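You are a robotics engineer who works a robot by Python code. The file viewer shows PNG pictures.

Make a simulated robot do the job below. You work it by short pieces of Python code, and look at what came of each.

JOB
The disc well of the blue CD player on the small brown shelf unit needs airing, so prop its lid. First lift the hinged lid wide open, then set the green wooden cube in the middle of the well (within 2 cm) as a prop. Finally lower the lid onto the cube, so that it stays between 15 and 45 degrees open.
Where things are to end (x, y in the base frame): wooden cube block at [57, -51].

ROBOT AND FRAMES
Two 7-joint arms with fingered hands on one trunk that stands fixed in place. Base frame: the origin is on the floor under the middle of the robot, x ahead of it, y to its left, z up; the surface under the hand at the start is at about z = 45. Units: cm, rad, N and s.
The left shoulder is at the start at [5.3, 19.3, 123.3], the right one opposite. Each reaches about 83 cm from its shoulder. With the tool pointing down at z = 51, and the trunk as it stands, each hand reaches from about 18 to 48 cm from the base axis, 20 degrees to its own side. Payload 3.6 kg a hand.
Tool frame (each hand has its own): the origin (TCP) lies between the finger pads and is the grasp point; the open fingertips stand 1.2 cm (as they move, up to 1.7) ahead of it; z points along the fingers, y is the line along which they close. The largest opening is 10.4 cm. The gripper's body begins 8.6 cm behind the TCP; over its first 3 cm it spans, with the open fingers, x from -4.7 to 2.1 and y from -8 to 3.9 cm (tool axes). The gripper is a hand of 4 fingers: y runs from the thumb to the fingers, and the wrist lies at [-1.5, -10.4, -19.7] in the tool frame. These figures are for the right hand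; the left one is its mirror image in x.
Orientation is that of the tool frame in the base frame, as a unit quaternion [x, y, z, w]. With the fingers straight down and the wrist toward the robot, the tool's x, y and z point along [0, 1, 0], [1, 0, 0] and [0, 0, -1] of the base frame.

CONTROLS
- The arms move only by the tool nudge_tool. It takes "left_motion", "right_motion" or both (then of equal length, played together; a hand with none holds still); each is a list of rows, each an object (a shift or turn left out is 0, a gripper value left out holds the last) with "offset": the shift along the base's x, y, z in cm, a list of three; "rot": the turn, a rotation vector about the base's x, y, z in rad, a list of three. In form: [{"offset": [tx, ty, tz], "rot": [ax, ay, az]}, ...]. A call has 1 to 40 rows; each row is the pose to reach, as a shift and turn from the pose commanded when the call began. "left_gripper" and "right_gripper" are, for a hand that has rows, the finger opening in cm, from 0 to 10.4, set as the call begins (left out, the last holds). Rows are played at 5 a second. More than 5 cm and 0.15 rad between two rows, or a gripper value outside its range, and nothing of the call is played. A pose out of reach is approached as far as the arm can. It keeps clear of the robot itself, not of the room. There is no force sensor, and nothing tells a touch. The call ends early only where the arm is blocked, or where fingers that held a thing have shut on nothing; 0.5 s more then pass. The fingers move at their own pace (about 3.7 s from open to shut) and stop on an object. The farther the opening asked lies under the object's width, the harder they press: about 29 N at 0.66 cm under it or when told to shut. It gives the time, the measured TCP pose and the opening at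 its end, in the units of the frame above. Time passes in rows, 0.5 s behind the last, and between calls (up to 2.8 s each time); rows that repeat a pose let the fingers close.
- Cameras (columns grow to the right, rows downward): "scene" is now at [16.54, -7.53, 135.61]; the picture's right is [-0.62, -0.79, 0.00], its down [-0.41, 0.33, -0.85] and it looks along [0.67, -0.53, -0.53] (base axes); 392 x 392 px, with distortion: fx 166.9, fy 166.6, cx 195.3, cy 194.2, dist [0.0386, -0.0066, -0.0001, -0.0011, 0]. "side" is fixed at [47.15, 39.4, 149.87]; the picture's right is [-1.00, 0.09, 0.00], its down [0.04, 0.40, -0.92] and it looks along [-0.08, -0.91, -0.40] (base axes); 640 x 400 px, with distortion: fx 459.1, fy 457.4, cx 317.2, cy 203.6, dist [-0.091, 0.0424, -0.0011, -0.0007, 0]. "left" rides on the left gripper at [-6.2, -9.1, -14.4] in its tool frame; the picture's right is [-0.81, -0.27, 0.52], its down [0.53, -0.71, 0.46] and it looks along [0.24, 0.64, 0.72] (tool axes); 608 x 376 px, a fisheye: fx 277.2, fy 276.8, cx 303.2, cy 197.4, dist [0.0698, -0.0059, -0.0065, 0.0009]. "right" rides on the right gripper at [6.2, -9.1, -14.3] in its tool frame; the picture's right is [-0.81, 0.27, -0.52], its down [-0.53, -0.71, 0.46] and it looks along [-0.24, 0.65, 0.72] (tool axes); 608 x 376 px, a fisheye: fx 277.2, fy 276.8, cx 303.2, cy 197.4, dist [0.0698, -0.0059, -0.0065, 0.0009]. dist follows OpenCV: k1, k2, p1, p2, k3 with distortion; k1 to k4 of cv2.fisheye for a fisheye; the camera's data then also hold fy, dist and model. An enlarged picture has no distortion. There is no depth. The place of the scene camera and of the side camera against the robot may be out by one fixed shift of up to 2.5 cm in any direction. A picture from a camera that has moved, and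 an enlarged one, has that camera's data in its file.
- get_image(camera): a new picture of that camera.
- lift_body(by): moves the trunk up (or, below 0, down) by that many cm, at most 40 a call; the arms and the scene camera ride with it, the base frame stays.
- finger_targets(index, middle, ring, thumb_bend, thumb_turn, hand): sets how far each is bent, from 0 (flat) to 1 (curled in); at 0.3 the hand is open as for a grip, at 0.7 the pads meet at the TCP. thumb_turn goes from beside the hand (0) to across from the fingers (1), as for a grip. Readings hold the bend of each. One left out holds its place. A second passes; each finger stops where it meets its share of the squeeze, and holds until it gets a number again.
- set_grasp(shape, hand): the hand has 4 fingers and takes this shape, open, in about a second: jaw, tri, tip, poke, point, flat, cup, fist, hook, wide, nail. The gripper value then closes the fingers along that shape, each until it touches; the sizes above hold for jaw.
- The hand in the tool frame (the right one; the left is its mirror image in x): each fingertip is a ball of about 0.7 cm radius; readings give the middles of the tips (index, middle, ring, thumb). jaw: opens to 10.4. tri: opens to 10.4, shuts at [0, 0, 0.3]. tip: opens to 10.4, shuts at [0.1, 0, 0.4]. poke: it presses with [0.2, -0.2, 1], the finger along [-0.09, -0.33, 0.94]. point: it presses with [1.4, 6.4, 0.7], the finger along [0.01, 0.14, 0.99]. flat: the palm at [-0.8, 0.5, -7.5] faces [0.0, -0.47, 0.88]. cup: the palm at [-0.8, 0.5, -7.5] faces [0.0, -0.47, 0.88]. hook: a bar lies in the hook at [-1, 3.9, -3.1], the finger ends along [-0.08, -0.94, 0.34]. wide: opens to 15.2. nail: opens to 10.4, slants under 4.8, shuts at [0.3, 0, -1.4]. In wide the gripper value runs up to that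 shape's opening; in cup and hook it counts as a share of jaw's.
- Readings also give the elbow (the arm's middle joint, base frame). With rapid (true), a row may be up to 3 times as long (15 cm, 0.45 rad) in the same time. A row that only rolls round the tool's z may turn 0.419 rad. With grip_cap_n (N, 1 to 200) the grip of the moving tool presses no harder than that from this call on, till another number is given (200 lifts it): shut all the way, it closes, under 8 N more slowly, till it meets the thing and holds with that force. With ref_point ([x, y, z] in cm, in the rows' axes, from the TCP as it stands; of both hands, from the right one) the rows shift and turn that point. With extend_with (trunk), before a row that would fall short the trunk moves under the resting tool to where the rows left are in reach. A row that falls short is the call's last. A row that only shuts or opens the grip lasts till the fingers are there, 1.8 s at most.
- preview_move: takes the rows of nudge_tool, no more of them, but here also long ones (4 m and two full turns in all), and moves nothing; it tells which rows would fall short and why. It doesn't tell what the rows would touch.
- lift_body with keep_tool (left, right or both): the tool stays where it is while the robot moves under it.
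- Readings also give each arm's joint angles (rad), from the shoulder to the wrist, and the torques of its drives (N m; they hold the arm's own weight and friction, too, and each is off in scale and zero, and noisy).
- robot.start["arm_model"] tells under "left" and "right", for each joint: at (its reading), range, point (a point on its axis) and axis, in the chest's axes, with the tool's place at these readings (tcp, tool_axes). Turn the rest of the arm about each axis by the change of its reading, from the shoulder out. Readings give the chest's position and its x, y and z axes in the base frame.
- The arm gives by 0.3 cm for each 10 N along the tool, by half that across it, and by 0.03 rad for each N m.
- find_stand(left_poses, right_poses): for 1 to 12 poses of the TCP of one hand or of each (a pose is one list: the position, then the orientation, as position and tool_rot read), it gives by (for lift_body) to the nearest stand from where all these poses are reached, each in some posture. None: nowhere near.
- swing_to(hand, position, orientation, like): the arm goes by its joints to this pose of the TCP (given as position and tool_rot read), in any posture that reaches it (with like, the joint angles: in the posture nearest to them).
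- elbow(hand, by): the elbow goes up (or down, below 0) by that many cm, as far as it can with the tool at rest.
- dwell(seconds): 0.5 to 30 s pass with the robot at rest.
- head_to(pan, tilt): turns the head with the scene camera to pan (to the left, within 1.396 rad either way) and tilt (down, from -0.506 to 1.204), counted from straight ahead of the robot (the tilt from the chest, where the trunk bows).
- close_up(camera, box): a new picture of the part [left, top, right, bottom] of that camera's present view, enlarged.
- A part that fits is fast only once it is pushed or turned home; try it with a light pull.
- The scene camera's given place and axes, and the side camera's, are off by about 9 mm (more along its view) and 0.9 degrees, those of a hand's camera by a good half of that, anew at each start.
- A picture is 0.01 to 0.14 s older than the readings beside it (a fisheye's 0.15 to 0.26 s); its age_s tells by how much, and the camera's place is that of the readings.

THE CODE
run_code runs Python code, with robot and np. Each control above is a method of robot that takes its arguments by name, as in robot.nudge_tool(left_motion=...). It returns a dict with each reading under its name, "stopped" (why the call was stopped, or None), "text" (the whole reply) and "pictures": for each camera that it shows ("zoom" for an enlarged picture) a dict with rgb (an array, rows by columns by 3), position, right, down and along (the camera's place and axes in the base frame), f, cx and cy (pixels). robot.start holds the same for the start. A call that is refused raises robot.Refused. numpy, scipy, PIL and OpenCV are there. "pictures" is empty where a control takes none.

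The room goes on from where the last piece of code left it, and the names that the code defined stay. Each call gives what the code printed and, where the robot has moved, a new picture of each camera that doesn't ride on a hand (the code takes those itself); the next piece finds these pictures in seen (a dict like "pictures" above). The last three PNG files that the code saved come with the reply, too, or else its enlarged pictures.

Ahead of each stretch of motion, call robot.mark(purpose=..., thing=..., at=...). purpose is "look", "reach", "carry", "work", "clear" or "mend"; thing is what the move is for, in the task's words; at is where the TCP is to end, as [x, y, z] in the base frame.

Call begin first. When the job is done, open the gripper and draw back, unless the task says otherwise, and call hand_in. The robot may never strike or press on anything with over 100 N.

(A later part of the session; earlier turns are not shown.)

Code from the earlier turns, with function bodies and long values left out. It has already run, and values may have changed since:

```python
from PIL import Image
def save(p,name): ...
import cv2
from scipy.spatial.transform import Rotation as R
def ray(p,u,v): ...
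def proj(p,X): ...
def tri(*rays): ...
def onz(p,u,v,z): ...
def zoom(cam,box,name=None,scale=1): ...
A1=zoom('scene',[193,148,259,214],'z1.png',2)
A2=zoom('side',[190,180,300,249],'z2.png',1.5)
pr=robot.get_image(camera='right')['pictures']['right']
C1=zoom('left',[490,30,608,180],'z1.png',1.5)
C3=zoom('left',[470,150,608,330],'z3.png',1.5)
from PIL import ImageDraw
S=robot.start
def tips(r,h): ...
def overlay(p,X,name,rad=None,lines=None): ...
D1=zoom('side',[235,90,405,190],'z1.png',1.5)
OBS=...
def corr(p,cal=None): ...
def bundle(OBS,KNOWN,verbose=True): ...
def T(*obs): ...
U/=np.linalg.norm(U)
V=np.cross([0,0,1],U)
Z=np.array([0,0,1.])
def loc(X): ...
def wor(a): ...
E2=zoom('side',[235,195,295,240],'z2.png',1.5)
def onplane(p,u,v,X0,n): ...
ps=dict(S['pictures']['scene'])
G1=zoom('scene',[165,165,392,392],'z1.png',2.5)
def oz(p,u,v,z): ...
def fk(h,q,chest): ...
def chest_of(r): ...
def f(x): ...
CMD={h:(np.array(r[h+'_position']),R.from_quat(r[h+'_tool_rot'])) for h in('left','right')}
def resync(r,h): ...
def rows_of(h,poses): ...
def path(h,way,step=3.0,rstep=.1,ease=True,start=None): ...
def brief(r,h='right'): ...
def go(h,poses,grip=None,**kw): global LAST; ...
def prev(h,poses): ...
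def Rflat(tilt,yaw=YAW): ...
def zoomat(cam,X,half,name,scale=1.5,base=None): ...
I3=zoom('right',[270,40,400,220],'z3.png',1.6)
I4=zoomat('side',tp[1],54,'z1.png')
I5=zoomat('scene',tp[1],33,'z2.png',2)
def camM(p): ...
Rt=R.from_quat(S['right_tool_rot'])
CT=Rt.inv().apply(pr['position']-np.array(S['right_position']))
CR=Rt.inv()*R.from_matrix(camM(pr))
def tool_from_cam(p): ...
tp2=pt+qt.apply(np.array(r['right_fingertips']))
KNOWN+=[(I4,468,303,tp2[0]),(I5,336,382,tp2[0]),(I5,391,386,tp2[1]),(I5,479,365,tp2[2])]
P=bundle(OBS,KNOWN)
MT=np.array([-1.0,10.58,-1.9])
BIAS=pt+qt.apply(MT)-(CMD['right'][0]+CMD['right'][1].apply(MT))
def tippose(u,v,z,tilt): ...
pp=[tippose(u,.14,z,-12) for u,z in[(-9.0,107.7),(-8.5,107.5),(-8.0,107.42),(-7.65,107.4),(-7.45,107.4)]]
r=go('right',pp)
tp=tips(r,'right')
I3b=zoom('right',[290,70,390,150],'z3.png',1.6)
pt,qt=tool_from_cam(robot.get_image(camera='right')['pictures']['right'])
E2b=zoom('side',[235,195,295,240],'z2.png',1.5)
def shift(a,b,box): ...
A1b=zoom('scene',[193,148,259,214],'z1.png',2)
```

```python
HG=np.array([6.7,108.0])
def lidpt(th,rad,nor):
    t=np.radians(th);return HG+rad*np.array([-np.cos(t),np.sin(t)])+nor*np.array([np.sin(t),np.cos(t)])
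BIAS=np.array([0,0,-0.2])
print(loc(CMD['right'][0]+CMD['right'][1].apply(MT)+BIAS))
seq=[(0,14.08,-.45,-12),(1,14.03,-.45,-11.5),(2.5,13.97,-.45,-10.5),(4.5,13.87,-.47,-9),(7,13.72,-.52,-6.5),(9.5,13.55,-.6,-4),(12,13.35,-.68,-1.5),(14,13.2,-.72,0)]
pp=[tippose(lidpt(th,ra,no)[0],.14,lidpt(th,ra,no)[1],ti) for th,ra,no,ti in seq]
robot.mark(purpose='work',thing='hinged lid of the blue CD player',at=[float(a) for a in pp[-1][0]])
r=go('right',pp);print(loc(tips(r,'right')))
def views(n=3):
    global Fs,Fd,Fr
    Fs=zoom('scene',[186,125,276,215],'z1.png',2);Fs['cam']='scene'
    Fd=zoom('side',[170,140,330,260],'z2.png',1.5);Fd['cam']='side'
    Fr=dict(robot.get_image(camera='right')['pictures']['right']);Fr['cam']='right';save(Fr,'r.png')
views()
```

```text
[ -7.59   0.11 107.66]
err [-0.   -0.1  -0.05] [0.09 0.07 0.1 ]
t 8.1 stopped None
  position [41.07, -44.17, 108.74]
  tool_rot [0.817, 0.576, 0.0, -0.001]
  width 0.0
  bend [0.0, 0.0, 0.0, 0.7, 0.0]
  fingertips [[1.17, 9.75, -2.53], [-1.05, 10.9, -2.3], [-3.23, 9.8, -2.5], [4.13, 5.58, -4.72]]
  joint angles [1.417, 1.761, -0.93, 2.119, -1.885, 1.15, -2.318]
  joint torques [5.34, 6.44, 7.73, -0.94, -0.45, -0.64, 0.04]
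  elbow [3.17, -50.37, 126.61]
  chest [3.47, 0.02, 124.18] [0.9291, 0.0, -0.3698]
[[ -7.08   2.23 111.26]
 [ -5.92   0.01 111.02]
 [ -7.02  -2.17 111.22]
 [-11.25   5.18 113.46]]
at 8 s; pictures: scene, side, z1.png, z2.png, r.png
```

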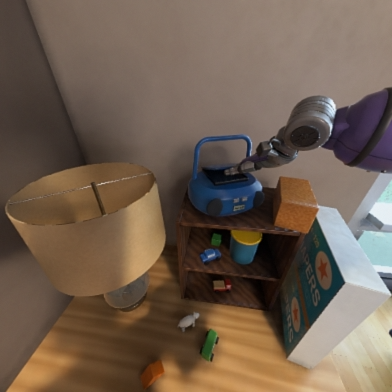

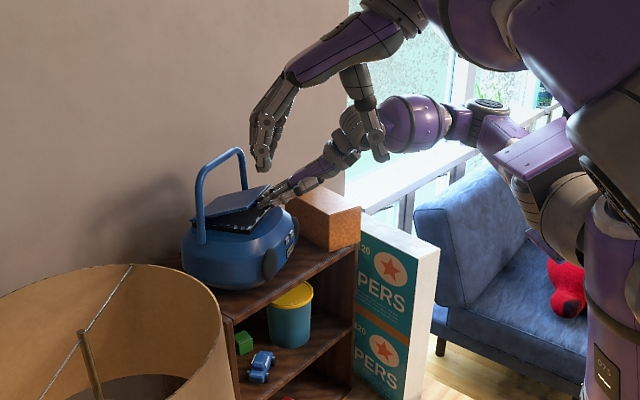

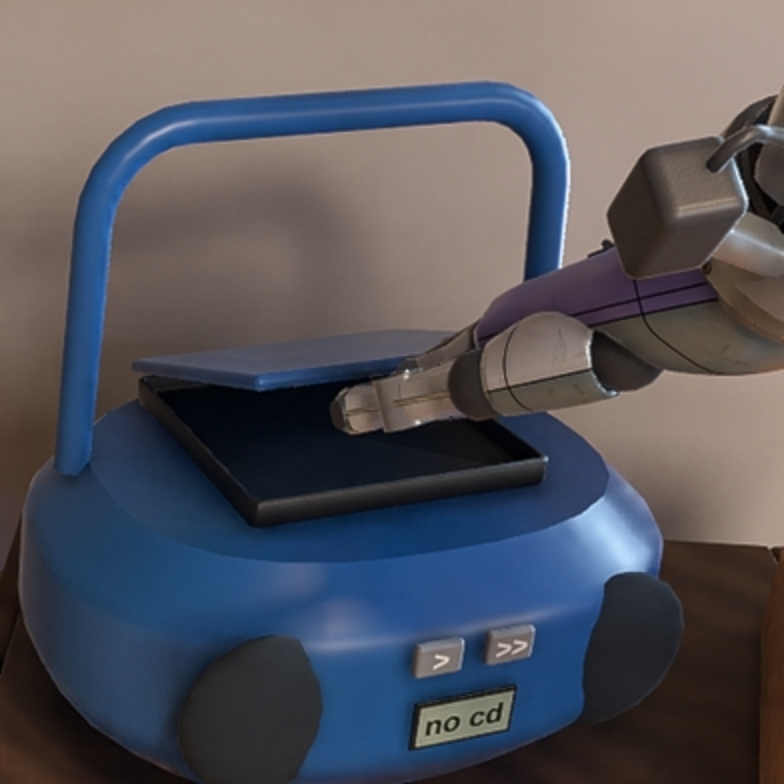

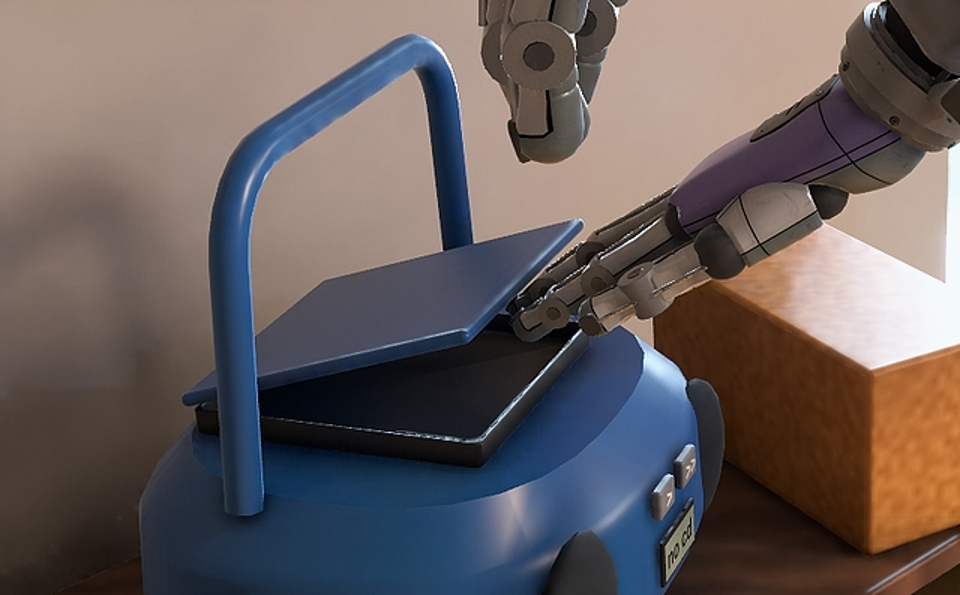

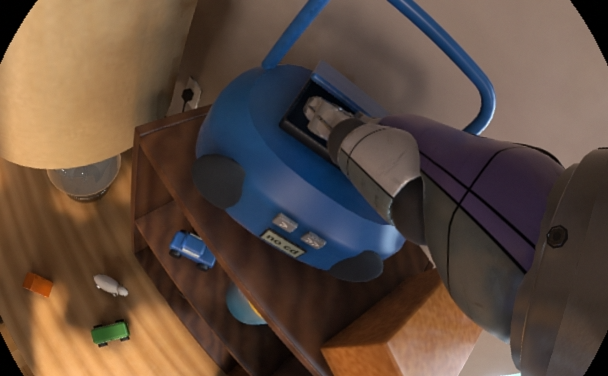

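```python
def side_uv(p,u,v,vv=6.7): return loc(onplane(p,u,v,wor([0,vv,0]),V))
print(loc(T((Fs,259,379),(Fd,467,332))[0]),loc(T((Fs,134,362),(Fd,184,396))[0]))
print(side_uv(Fd,467,332),side_uv(Fd,184,396),side_uv(Fd,580,220,-6.7))
print(side_uv(A2,542,408),side_uv(A2,8,347))
print(loc(T((Fs,441,661),(Fd,669,501))[0]),loc(P['b1']))
K1=zoom('side',[245,180,305,220],'z1.png',1.5);K1['cam']='side';overlay(corr(K1),tips(r,'right'),'z1.png',.7)
K2=zoom('side',[195,195,255,235],'z2.png',1.5);K2['cam']='side'
```

```text
[ -6.12   6.65 112.77] [  7.04   6.63 108.35]
[ -6.15   6.7  112.79] [  7.     6.7  108.37] [ -6.08  -6.7  112.66]
[ -6.96   6.7  108.38] [  6.92   6.7  108.3 ]
[-12.75   1.6  103.44] [-12.86   1.6  103.48]
at 8 s; pictures: z1.png, z2.png
```

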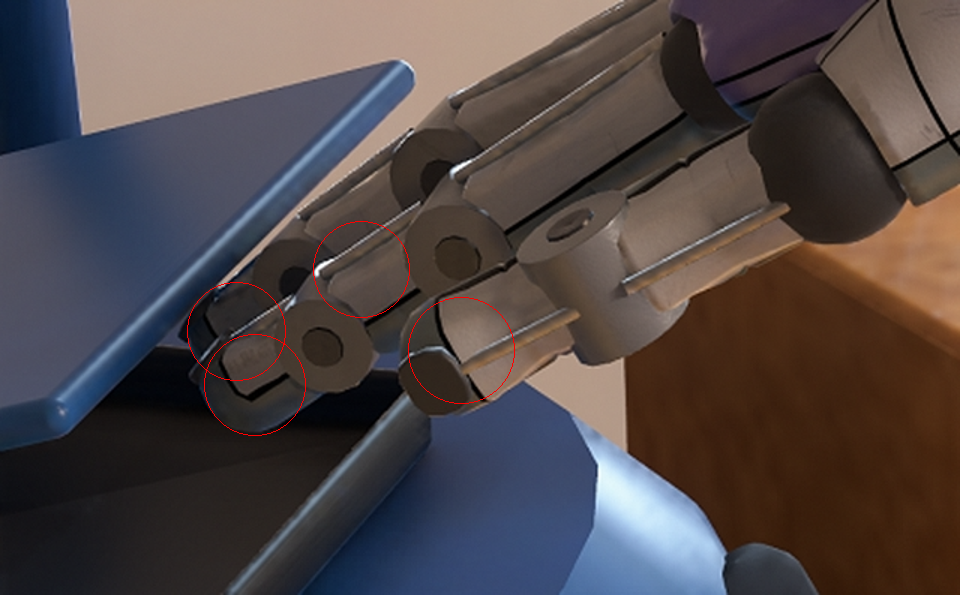

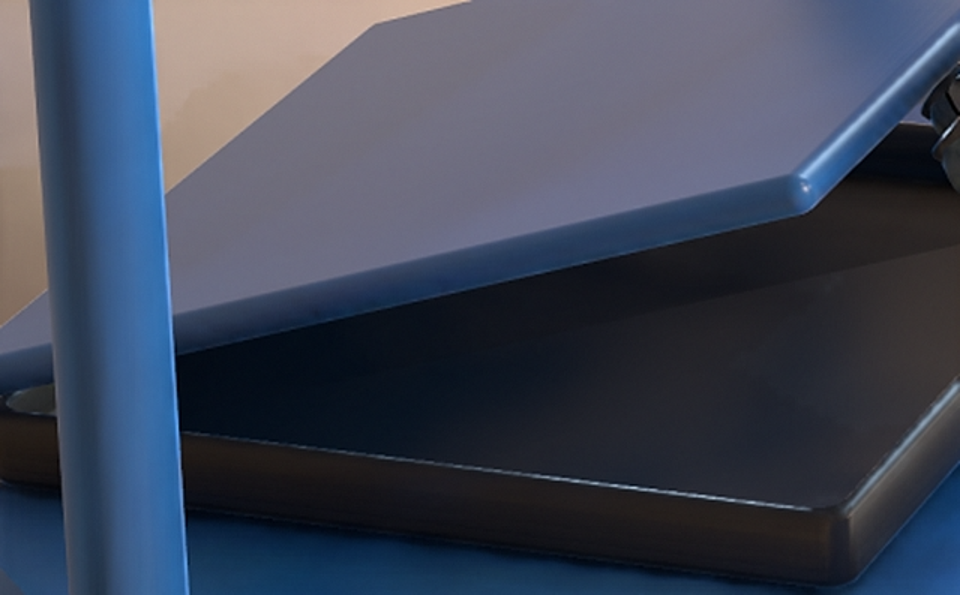

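```python
HG=np.array([7.0,108.05]);BIAS=np.zeros(3);MT=np.array(r['right_fingertips'][1])
def lidpose(th,ra,no,ti,v=.1):
    a=lidpt(th,ra,no);return tippose(a[0],v,a[1],ti)
print(loc(CMD['right'][0]+CMD['right'][1].apply(MT)),lidpt(18.3,13.2,-1.2))
way=[lidpose(*a) for a in[(24,12.7,-1.15,5),(32,11.9,-1.1,11),(40,11,-1.1,16),(48,10.1,-1.1,19),(57,9.3,-1.1,21)]]
pp=path('right',way,step=.9,rstep=.045)
robot.mark(purpose='work',thing='hinged lid of the blue CD player',at=[float(a) for a in pp[-1][0]])
r=go('right',pp);print(loc(tips(r,'right')))
views()
```

```text
[ -5.96   0.09 111.09] [ -5.91 111.06]
err [ 0.   -0.04 -0.14] [0.01 0.15 0.17]
t 11.4 stopped None
  position [49.1, -46.97, 109.06]
  tool_rot [0.803, 0.567, 0.104, 0.148]
  width 0.0
  bend [0.0, 0.0, 0.0, 0.7, 0.0]
  fingertips [[1.17, 9.75, -2.53], [-1.1, 10.63, -1.71], [-3.23, 9.8, -2.5], [4.13, 5.58, -4.72]]
  joint angles [1.431, 1.693, -1.08, 2.054, -2.368, 0.845, -2.07]
  joint torques [7.21, 5.95, 8.44, -0.21, -0.68, -0.53, 0.07]
  elbow [4.91, -50.4, 124.87]
  chest [3.49, 0.02, 124.16] [0.9289, 0.0, -0.3703]
[[ -0.12   2.32 114.89]
 [  1.     0.05 114.44]
 [ -0.05  -2.08 114.89]
 [ -4.8    5.26 115.45]]
at 11 s; pictures: scene, side, z1.png, z2.png, r.png
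```

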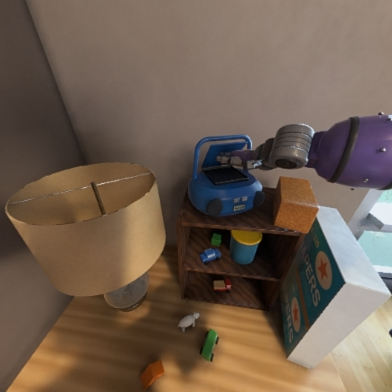

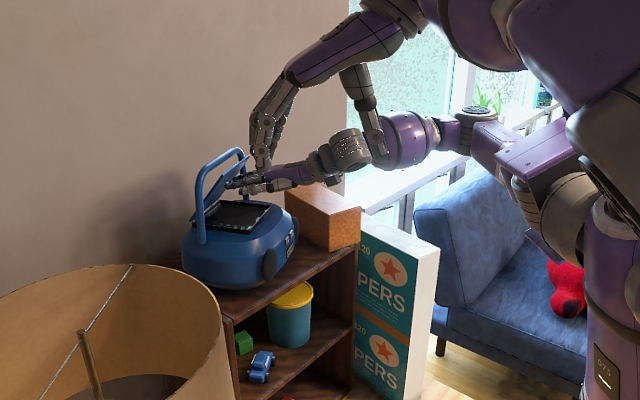

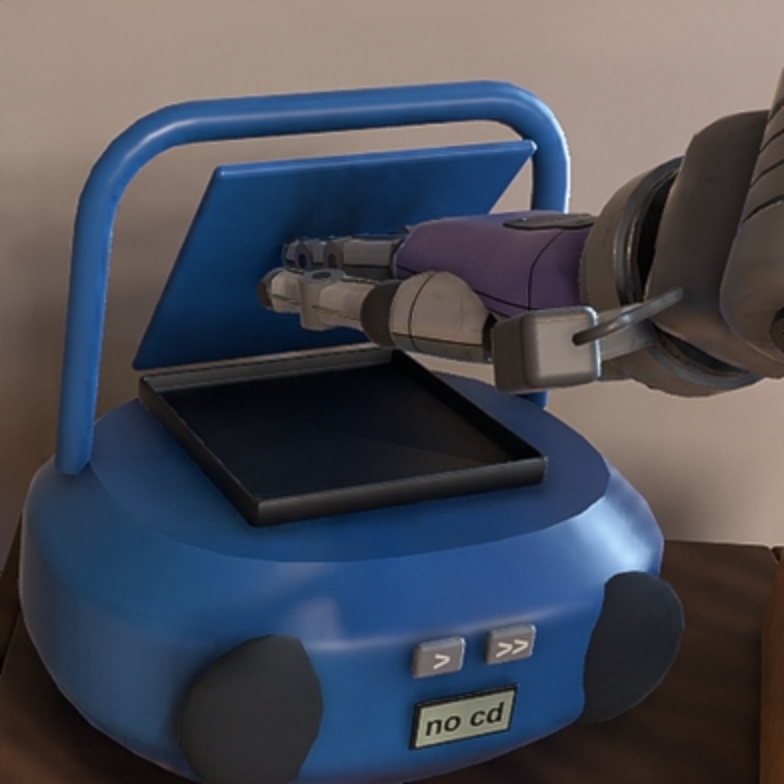

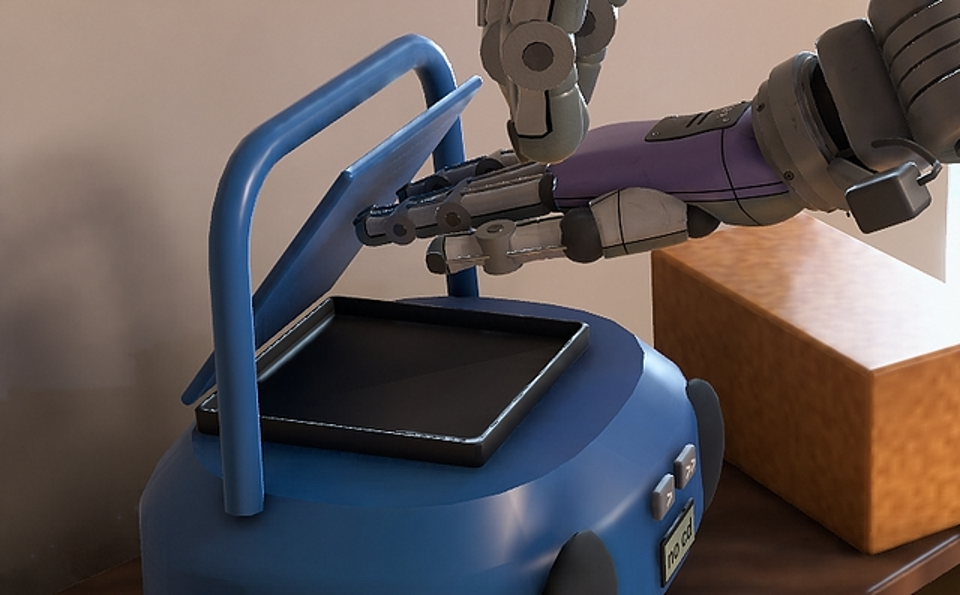

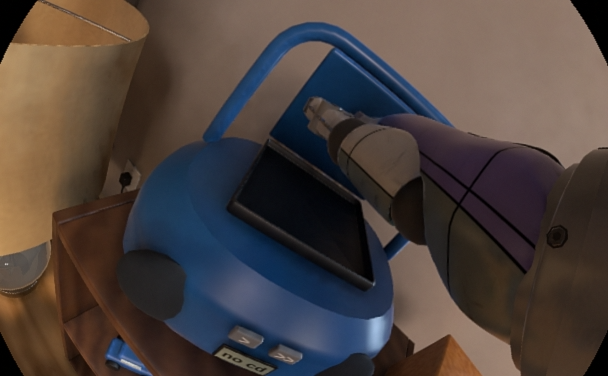

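```python
def lidang(p,u,v,vv=6.7):
    a=side_uv(p,u,v,vv);return round(float(np.degrees(np.arctan2(a[2]-HG[1],HG[0]-a[0]))),1),round(float(np.hypot(a[2]-HG[1],HG[0]-a[0])),2)
print(lidang(Fd,347,175),lidang(Fd,478,79,-6.7),loc(T((Fs,219,169),(Fd,347,175))[0]))
Fd0,Fs0=Fd,Fs
pp=[lidpose(th,ra,-1.1,21) for th,ra in[(58.5,9.25),(60.5,9.2),(62.5,9.15),(64.5,9.1),(66.5,9.05),(68,9.0),(69.5,9.0)]]
robot.mark(purpose='work',thing='hinged lid of the blue CD player',at=[float(a) for a in pp[-1][0]])
r=go('right',pp);print(loc(tips(r,'right')))
views()
def moved(): print('handle',shift(Fd0,Fd,[205,110,290,200]),'buttons',shift(Fd0,Fd,[645,440,700,525]),'well',shift(Fd0,Fd,[440,420,510,475]))
moved()
```

```text
(52.5, 13.88) (52.2, 13.85) [ -1.42   6.64 119.11]
err [-0.1   0.03 -0.15] [-0.09  0.09  0.16]
t 13.2 stopped None
  position [50.7, -47.51, 109.89]
  tool_rot [0.803, 0.567, 0.104, 0.149]
  width 0.0
  bend [0.0, 0.0, 0.0, 0.7, 0.0]
  fingertips [[1.17, 9.75, -2.53], [-0.93, 10.58, -1.94], [-3.23, 9.8, -2.5], [4.13, 5.58, -4.72]]
  joint angles [1.442, 1.639, -1.047, 1.984, -2.33, 0.866, -2.14]
  joint torques [7.78, 5.68, 8.76, -0.84, -0.64, -0.67, 0.04]
  elbow [6.35, -50.85, 124.46]
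  chest [3.47, 0.03, 124.16] [0.9289, 0.0, -0.3702]
[[  1.56   2.35 115.74]
 [  2.55   0.26 115.49]
 [  1.63  -2.05 115.73]
 [ -3.12   5.3  116.28]]
handle (-23, -1, 0.7) buttons (0, 0, 0.99) well (0, 0, 0.99)
at 13 s; pictures: scene, side, z1.png, z2.png, r.png
```

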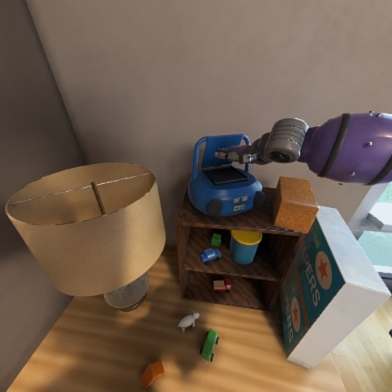

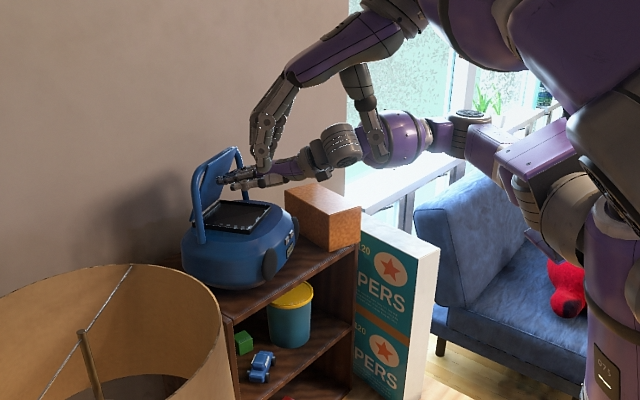

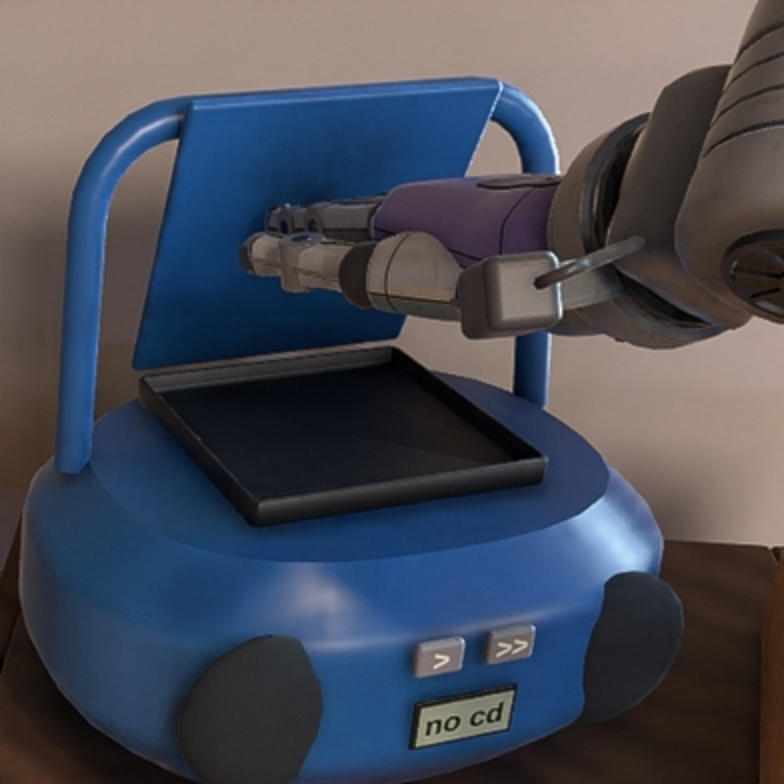

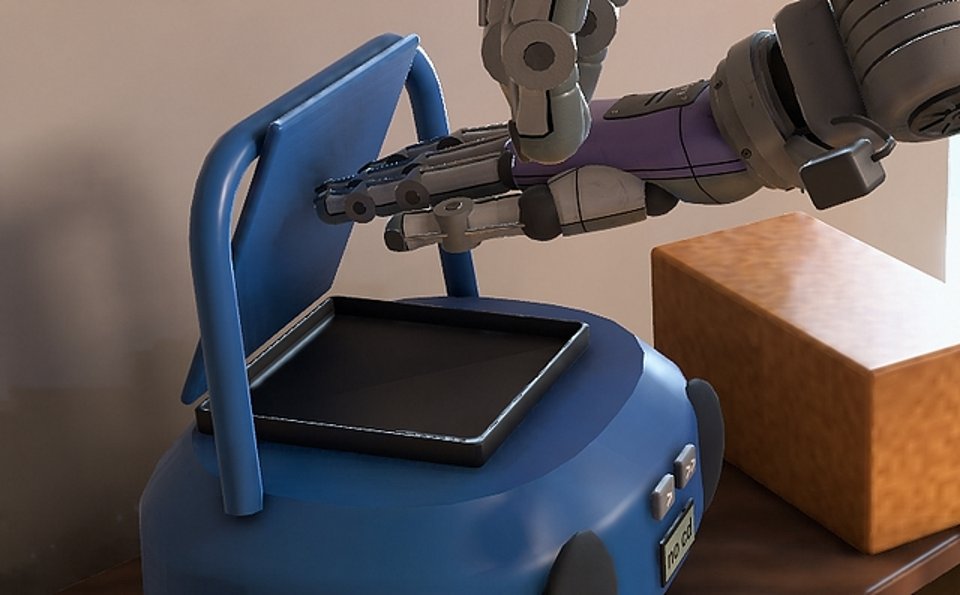

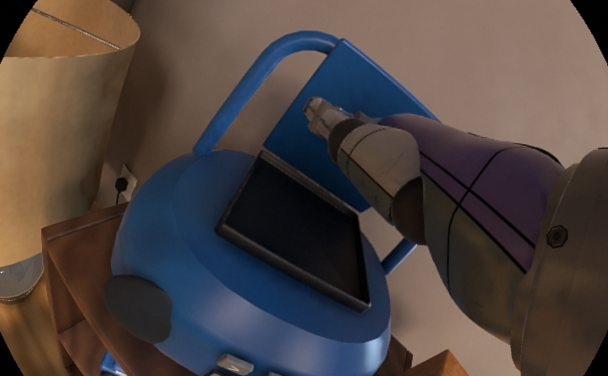

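```python
print(lidang(Fd,275,124),lidang(Fd,415,37,-6.7))
SO=np.array([56.05,-29.9,0]);SD=np.array([1,-1,0])/2**.5;SR=np.array([-1,-1,0])/2**.5
def sh(X): X=np.array(X)-SO;return np.stack([X@SD,X@SR,X@Z],-1)
def unsh(a): return SO+np.array(a,float)@np.stack([SD,SR,Z])
print('shelf back',sh(oz(C1,338,724,95.1)),sh(oz(G1,460,100,95.1)),'wall foot',sh(oz(G1,20,357,45)),sh(oz(ps,168,246,45)))
pp=[lidpose(th,ra,-1.1,21) for th,ra in[(71,9),(73,9),(75,9),(77,9),(79,9),(80.5,9),(81.5,9)]]
robot.mark(purpose='work',thing='hinged lid of the blue CD player',at=[float(a) for a in pp[-1][0]])
r=go('right',pp);print(loc(tips(r,'right')))
views();moved()
```

```text
(66.8, 14.02) (66.2, 13.85)
shelf back [29.48 -0.08 95.1 ] [29.78 36.74 95.1 ] wall foot [ 32.74 -16.22  45.  ] [ 31.84 -16.9   45.  ]
err [-0.03  0.04 -0.04] [-0.08 -0.07  0.01]
t 15.1 stopped None
  position [52.43, -48.1, 110.7]
  tool_rot [0.804, 0.566, 0.105, 0.15]
  width 0.0
  bend [0.0, 0.0, 0.0, 0.7, 0.0]
  fingertips [[1.17, 9.75, -2.53], [-1.11, 10.91, -2.38], [-3.23, 9.8, -2.5], [4.13, 5.58, -4.72]]
  joint angles [1.456, 1.583, -1.016, 1.909, -2.295, 0.885, -2.211]
  joint torques [7.81, 6.15, 8.34, -0.4, -0.76, -0.7, 0.14]
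  elbow [7.88, -50.45, 123.55]
  chest [3.45, 0.04, 124.16] [0.929, -0.0001, -0.37]
[[  3.38   2.35 116.57]
 [  4.51   0.08 116.85]
 [  3.44  -2.05 116.56]
 [ -1.3    5.31 117.11]]
handle (-87, 2, 0.65) buttons (0, 0, 0.98) well (0, 0, 0.97)
at 15 s; pictures: scene, side, z1.png, z2.png, r.png
```

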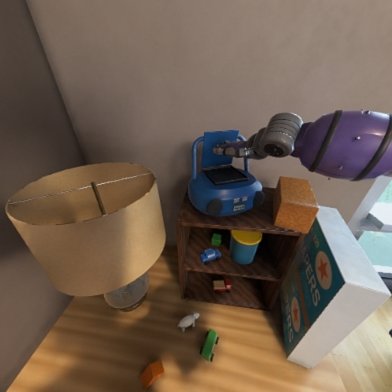

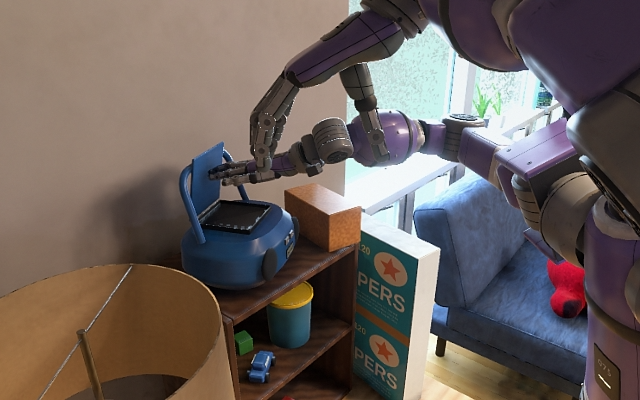

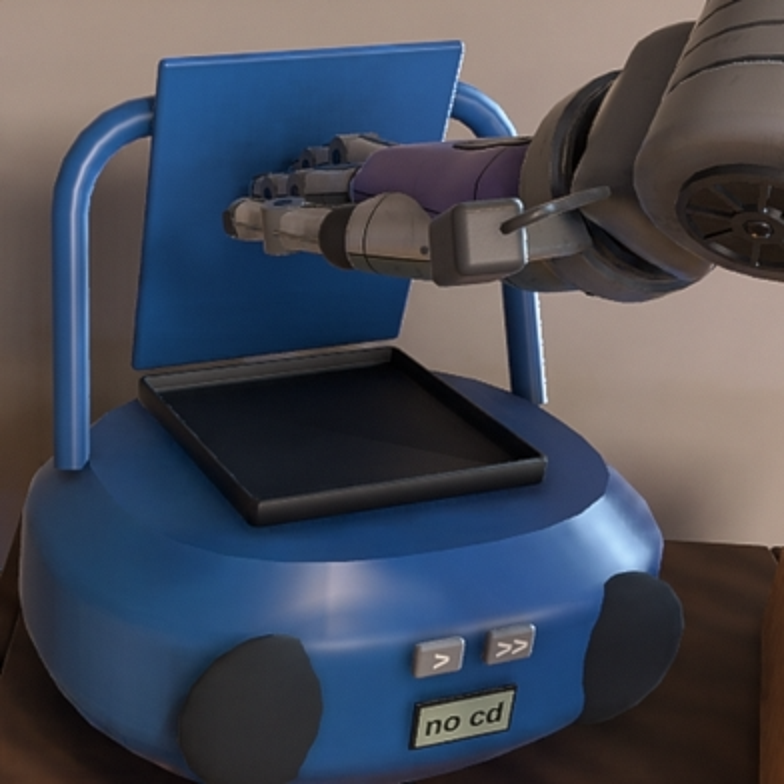

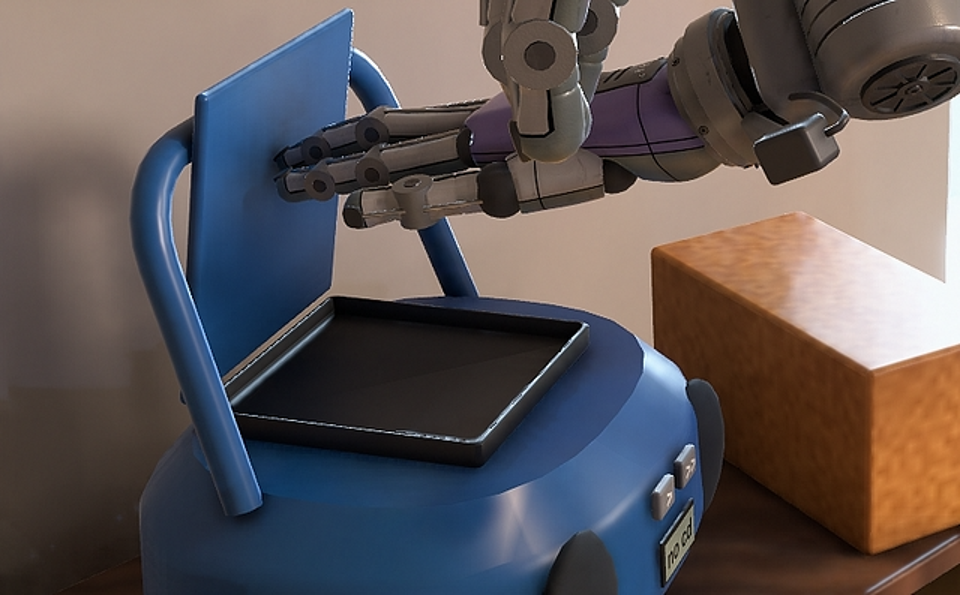

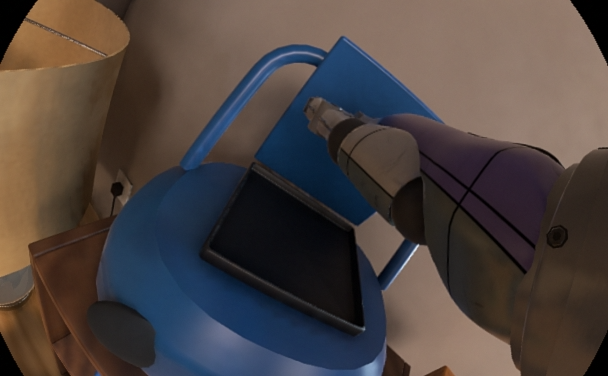

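```python
print(lidang(Fd,201,96),lidang(Fd,350,11,-6.7))
pp=[lidpose(th,ra,-1.1,21) for th,ra in[(83,9),(85,9),(87.5,9),(90,9),(92,9),(93.5,9),(94.5,9)]]
robot.mark(purpose='work',thing='hinged lid of the blue CD player',at=[float(a) for a in pp[-1][0]])
r=go('right',pp);print(loc(tips(r,'right')))
views();moved()
```

```text
(80.1, 14.0) (79.7, 13.89)
err [-0.28  0.01 -0.18] [-0.02 -0.17  0.02]
t 17.0 stopped None
  position [54.08, -48.81, 110.88]
  tool_rot [0.804, 0.566, 0.106, 0.15]
  width 0.0
  bend [0.0, 0.0, 0.0, 0.7, 0.0]
  fingertips [[1.17, 9.75, -2.53], [-0.97, 10.3, -1.72], [-3.23, 9.8, -2.5], [4.13, 5.58, -4.72]]
  joint angles [1.466, 1.517, -0.997, 1.827, -2.286, 0.895, -2.265]
  joint torques [9.45, 5.65, 9.09, -0.39, -0.83, -0.97, 0.05]
  elbow [9.86, -50.18, 122.87]
  chest [3.46, 0.03, 124.16] [0.929, 0.0, -0.3701]
[[  5.16   2.24 116.76]
 [  5.97   0.1  116.2 ]
 [  5.22  -2.16 116.75]
 [  0.48   5.19 117.3 ]]
handle (-129, -1, 0.6) buttons (-41, -5, 0.91) well (-42, -5, 0.92)
at 17 s; pictures: scene, side, z1.png, z2.png, r.png
```

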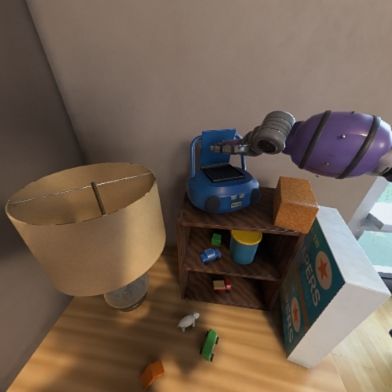

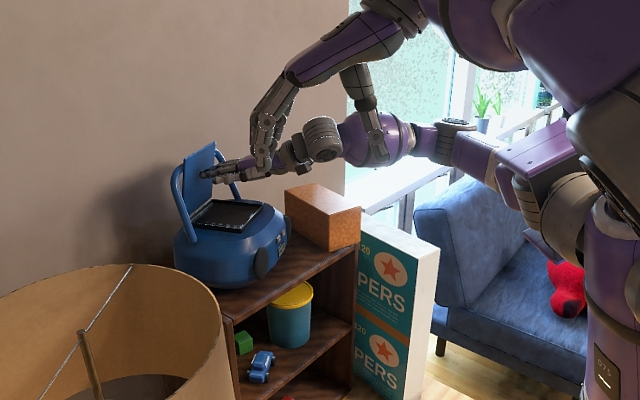

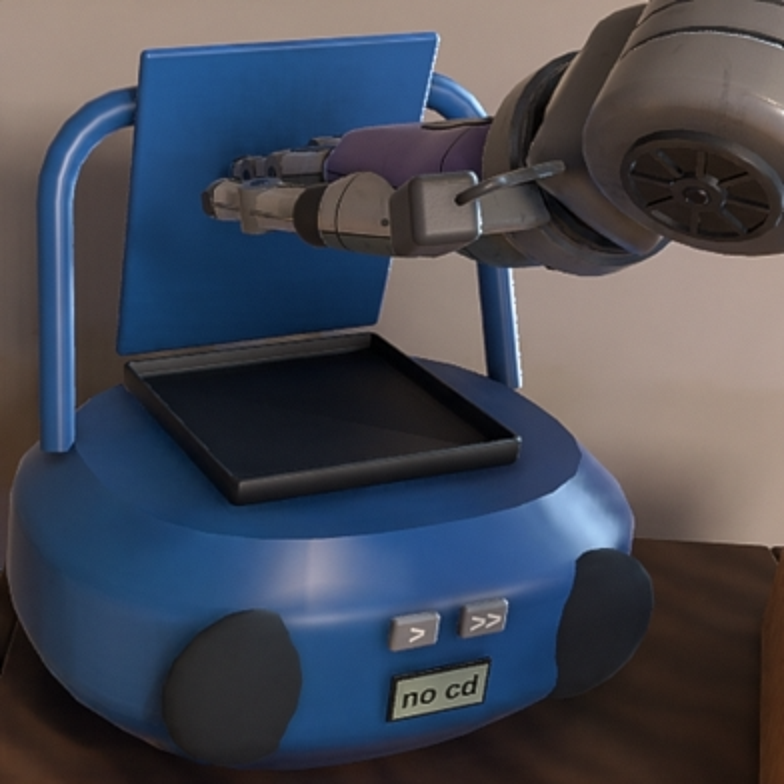

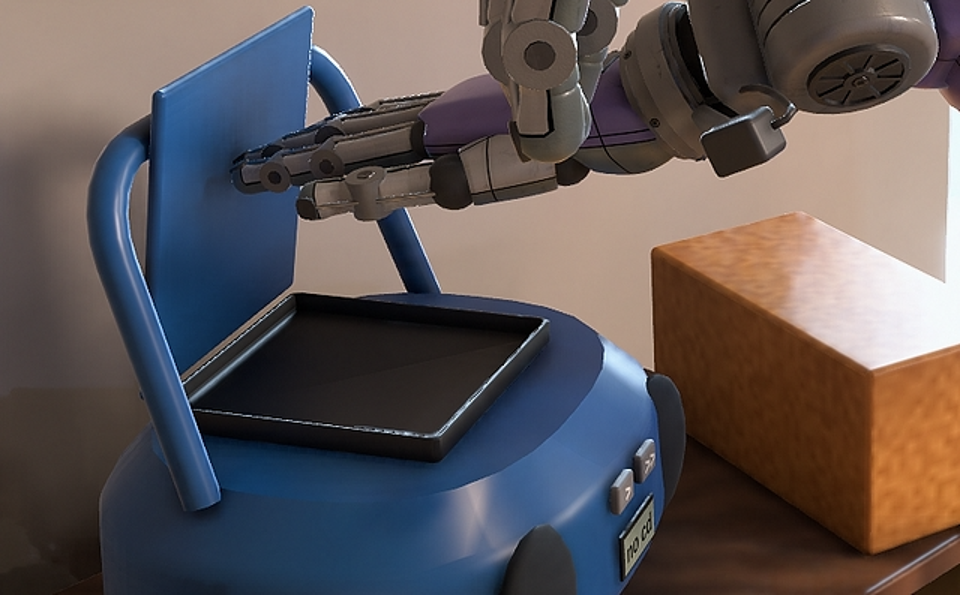

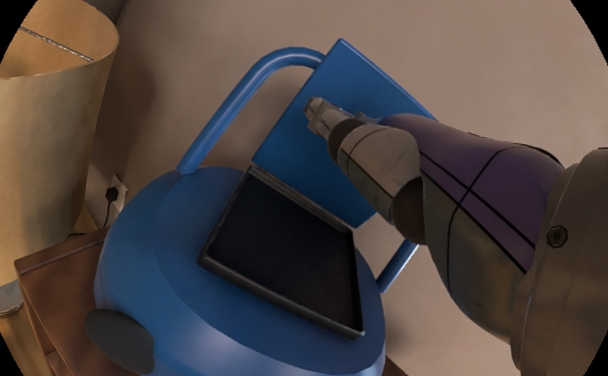

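```python
old={'FL':T((Fs0,255,503),(Fd0,481,440))[0],'FR':T((Fs0,545,458),(Fd0,588,324))[0],'BR':T((Fs0,393,348),(Fd0,331,297))[0],'b1':T((Fs0,441,661),(Fd0,669,501))[0]}
new={'FL':T((Fs,238,483),(Fd,438,435))[0],'FR':T((Fs,520,438),(Fd,548,320))[0],'BR':T((Fs,372,333),(Fd,293,294))[0],'b1':T((Fs,417,634),(Fd,628,496))[0]}
for k in old: print(k,loc(old[k]),loc(new[k]),loc(new[k])-loc(old[k]))
p0,q0=CMD['right']
pp=[(p0-U*d-Z*d*.25,q0) for d in(.3,.8,1.4,1.9,2.2)]
robot.mark(purpose='clear',thing='hinged lid of the blue CD player',at=[float(a) for a in pp[-1][0]])
r=go('right',pp);print(loc(tips(r,'right')))
Fd0,Fs0=Fd,Fs
views();moved();print('lid',shift(Fd0,Fd,[140,70,200,125]))
```

```text
FL [ -6.42   6.6  107.85] [ -4.44   6.43 107.75] [ 1.98 -0.17 -0.1 ]
FR [ -6.44  -6.21 107.75] [ -4.41  -6.36 107.7 ] [ 2.03 -0.14 -0.05]
BR [  6.61  -6.43 107.6 ] [  8.54  -6.33 107.64] [1.93 0.11 0.04]
b1 [-12.77   1.62 103.44] [-10.87   1.55 103.43] [ 1.9  -0.07 -0.01]
err [-0.02  0.07 -0.02] [-0.14  0.   -0.1 ]
t 18.6 stopped None
  position [52.27, -48.01, 110.49]
  tool_rot [0.804, 0.565, 0.104, 0.15]
  width 0.0
  bend [0.0, 0.0, 0.0, 0.7, 0.0]
  fingertips [[1.17, 9.75, -2.53], [-1.17, 10.66, -1.89], [-3.23, 9.8, -2.5], [4.13, 5.58, -4.72]]
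  joint angles [1.44, 1.587, -1.009, 1.923, -2.309, 0.887, -2.19]
  joint torques [7.79, 6.24, 8.2, -0.51, -0.57, -0.68, 0.06]
  elbow [7.97, -50.61, 123.72]
  chest [3.49, 0.02, 124.16] [0.9289, 0.0, -0.3703]
[[  3.2    2.38 116.35]
 [  4.28   0.04 116.08]
 [  3.25  -2.02 116.35]
 [ -1.47   5.35 116.89]]
handle (47, 14, 0.72) buttons (0, 0, 1.0) well (0, 0, 0.99)
lid (0, 0, 0.99)
at 19 s; pictures: scene, side, z1.png, z2.png, r.png
```

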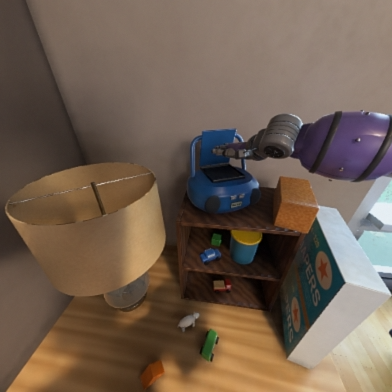

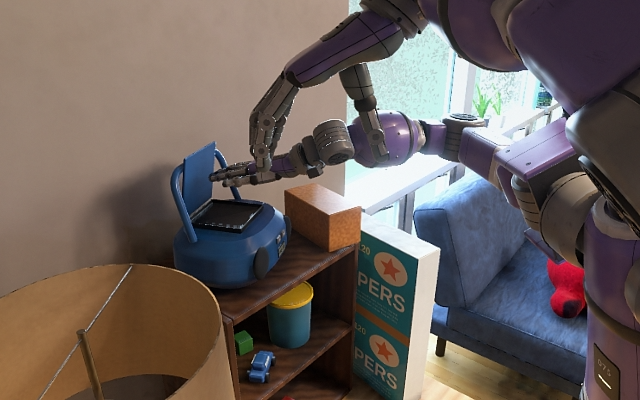

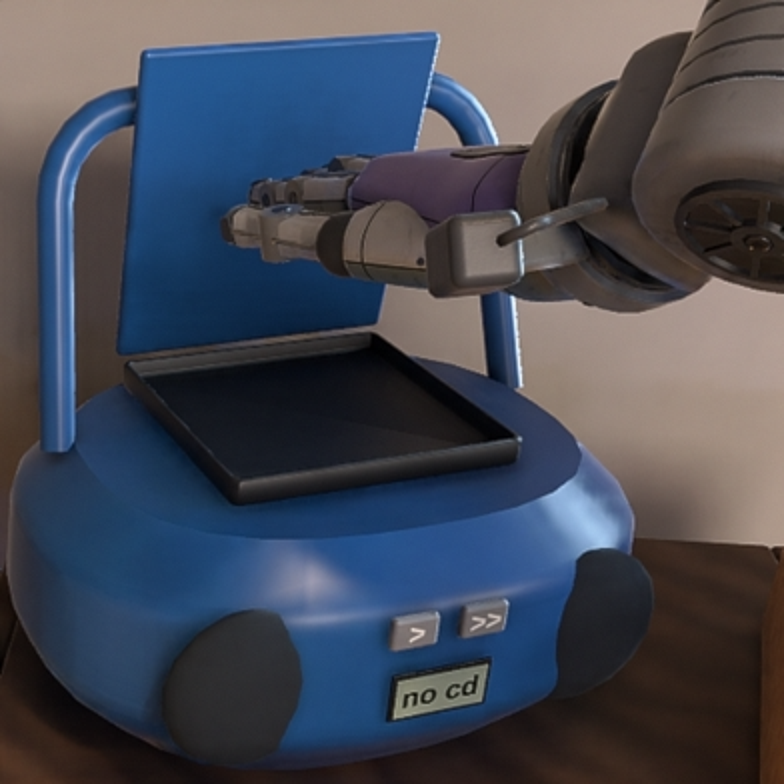

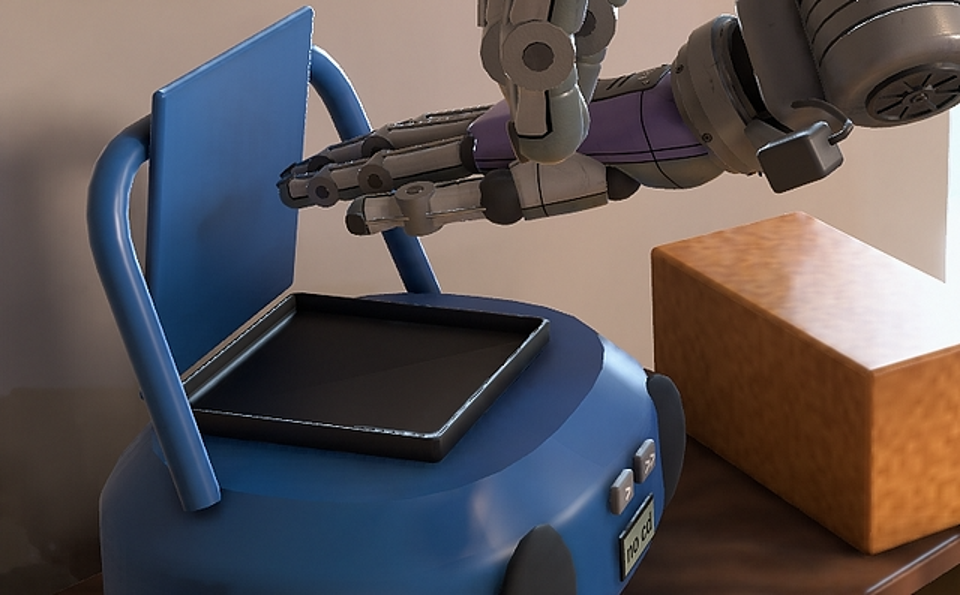

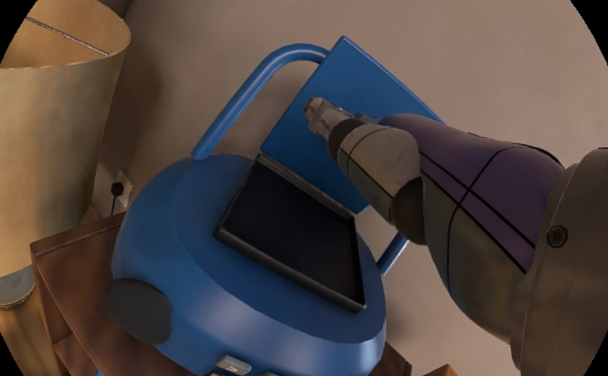

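```python
WR=np.array([-1.5,-10.4,-19.7]);AX=np.array([0,.6017,.7986])
def seg(a,b,r0,r1,n):
    a=np.array(a,float);b=np.array(b,float)
    return [np.r_[a+(b-a)*t,r0+(r1-r0)*t] for t in np.linspace(0,1,n)]
# finger joints of the open left hand, from the side picture
def lt(u,v,x):
    q=R.from_quat(S['left_tool_rot']);p=np.array(S['left_position'])
    return q.inv().apply(onplane(D1,u,v,p+q.apply([x,0,0]),q.apply([1,0,0]))-p)
print('ring DIP',lt(150,360,3.5),'PIP',lt(178,200,3.7),'thumb IP',lt(792,283,.8),'thumb MP',lt(735,92,0))
def hand_spheres(w,fingers=True):
    L=seg(WR+AX*4.5,WR+AX*7,3.9,3.6,2)
    for x in(-2.7,-1.2,.3): L+=seg([x,-3.8,-11],[x,2.2,-7.1],2.2,1.5,5)
    L+=[np.r_[6.5,-9.9,-15.2,2.3],np.r_[5,-11,-18,1.5],np.r_[3.5,-9,-16,1.5]]
    if fingers:
        y=w/2+.7;k=(5.9-y)/5.2
        for x,zt in((.6,.4),(-1.1,.5),(-2.8,.1)):
            pip=[x,5.6-2.2*k,-3.6+.7*k];zt+=.5*np.sin(np.pi*k)
            L+=seg([x,2.4,-6.9],pip,1.1,1,4)[1:]+seg(pip,[x,y,zt],1,.75,5)[1:]
        L+=seg([0,-2.8,-9],[0,-4.4+2.3*k,-4.8],1.6,1.3,4)+seg([0,-4.4+2.3*k,-4.8],[0,-y,.25+.4*np.sin(np.pi*k)],1.2,.8,6)[1:]
    return np.array(L)
def arm_spheres(J,A):
    W=J[5];d=(J[4]-W)/np.linalg.norm(J[4]-W)
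    L=seg(W-A[5]*1.6,W+A[5]*1.6,4,4,3)+seg(W+d*5,W+d*9,3.6,5.2,3)+seg(W+d*12,W+d*16,5.6,5.6,3)+seg(J[4],J[3],5,5,3)+seg(J[3],J[2],5.5,5.5,5)
    return np.array(L)
def place(Ls,p,q): return np.c_[p+q.apply(Ls[:,:3]),Ls[:,3]]
def ov(p,Ls,name):
    p=corr(p);im=Image.fromarray(np.asarray(p['rgb']).astype(np.uint8));d=ImageDraw.Draw(im)
    for x,(u,v) in zip(Ls,proj(p,Ls[:,:3])):
        rr=abs(x[3]*p['f']/((x[:3]-p['position'])@p['along']));d.ellipse([u-rr,v-rr,u+rr,v+rr],outline=(255,255,0))
    im.save(name)
_,_,J,Aa=fk('right',r['right_joint angles'],chest_of(r))
Ls=np.r_[place(hand_spheres(8,False),*CMD['right']),arm_spheres(J,Aa)]
Ll=hand_spheres(10.4)*[-1,1,1,1]
M1=zoom('side',[200,0,580,237],'z1.png',1.6);M1['cam']='side';ov(M1,np.r_[Ls,place(Ll,*CMD['left'])],'z1.png')
M2=zoom('scene',[200,60,392,252],'z2.png',2.5);M2['cam']='scene';ov(M2,Ls,'z2.png')
print('table edge',oz(C3,135,265,45),oz(C3,912,645,45))
CUBE=(P['c1']+P['c3'])/2;CUBE[2]=72.2;print(CUBE,sh(CUBE))
for th in(15,20,30):
    q=Rflat(th,np.radians(-56));print(robot.find_stand(right_poses=[[*map(float,CUBE),*map(float,q.as_quat())]])['text'])
```

```text
ring DIP [ 3.5   6.17 -1.66] PIP [ 3.7   5.61 -4.33] thumb IP [ 0.8  -5.01 -1.98] thumb MP [-0.   -4.01 -5.18]
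table edge [66.3  33.95 45.  ] [ -8.66 -39.39  45.  ]
[ 57.16 -50.57  72.2 ] [15.4  13.83 72.2 ]
by: -20.0
by: -20.0
by: -20.0
at 19 s; pictures: scene, side, z1.png, z2.png
```

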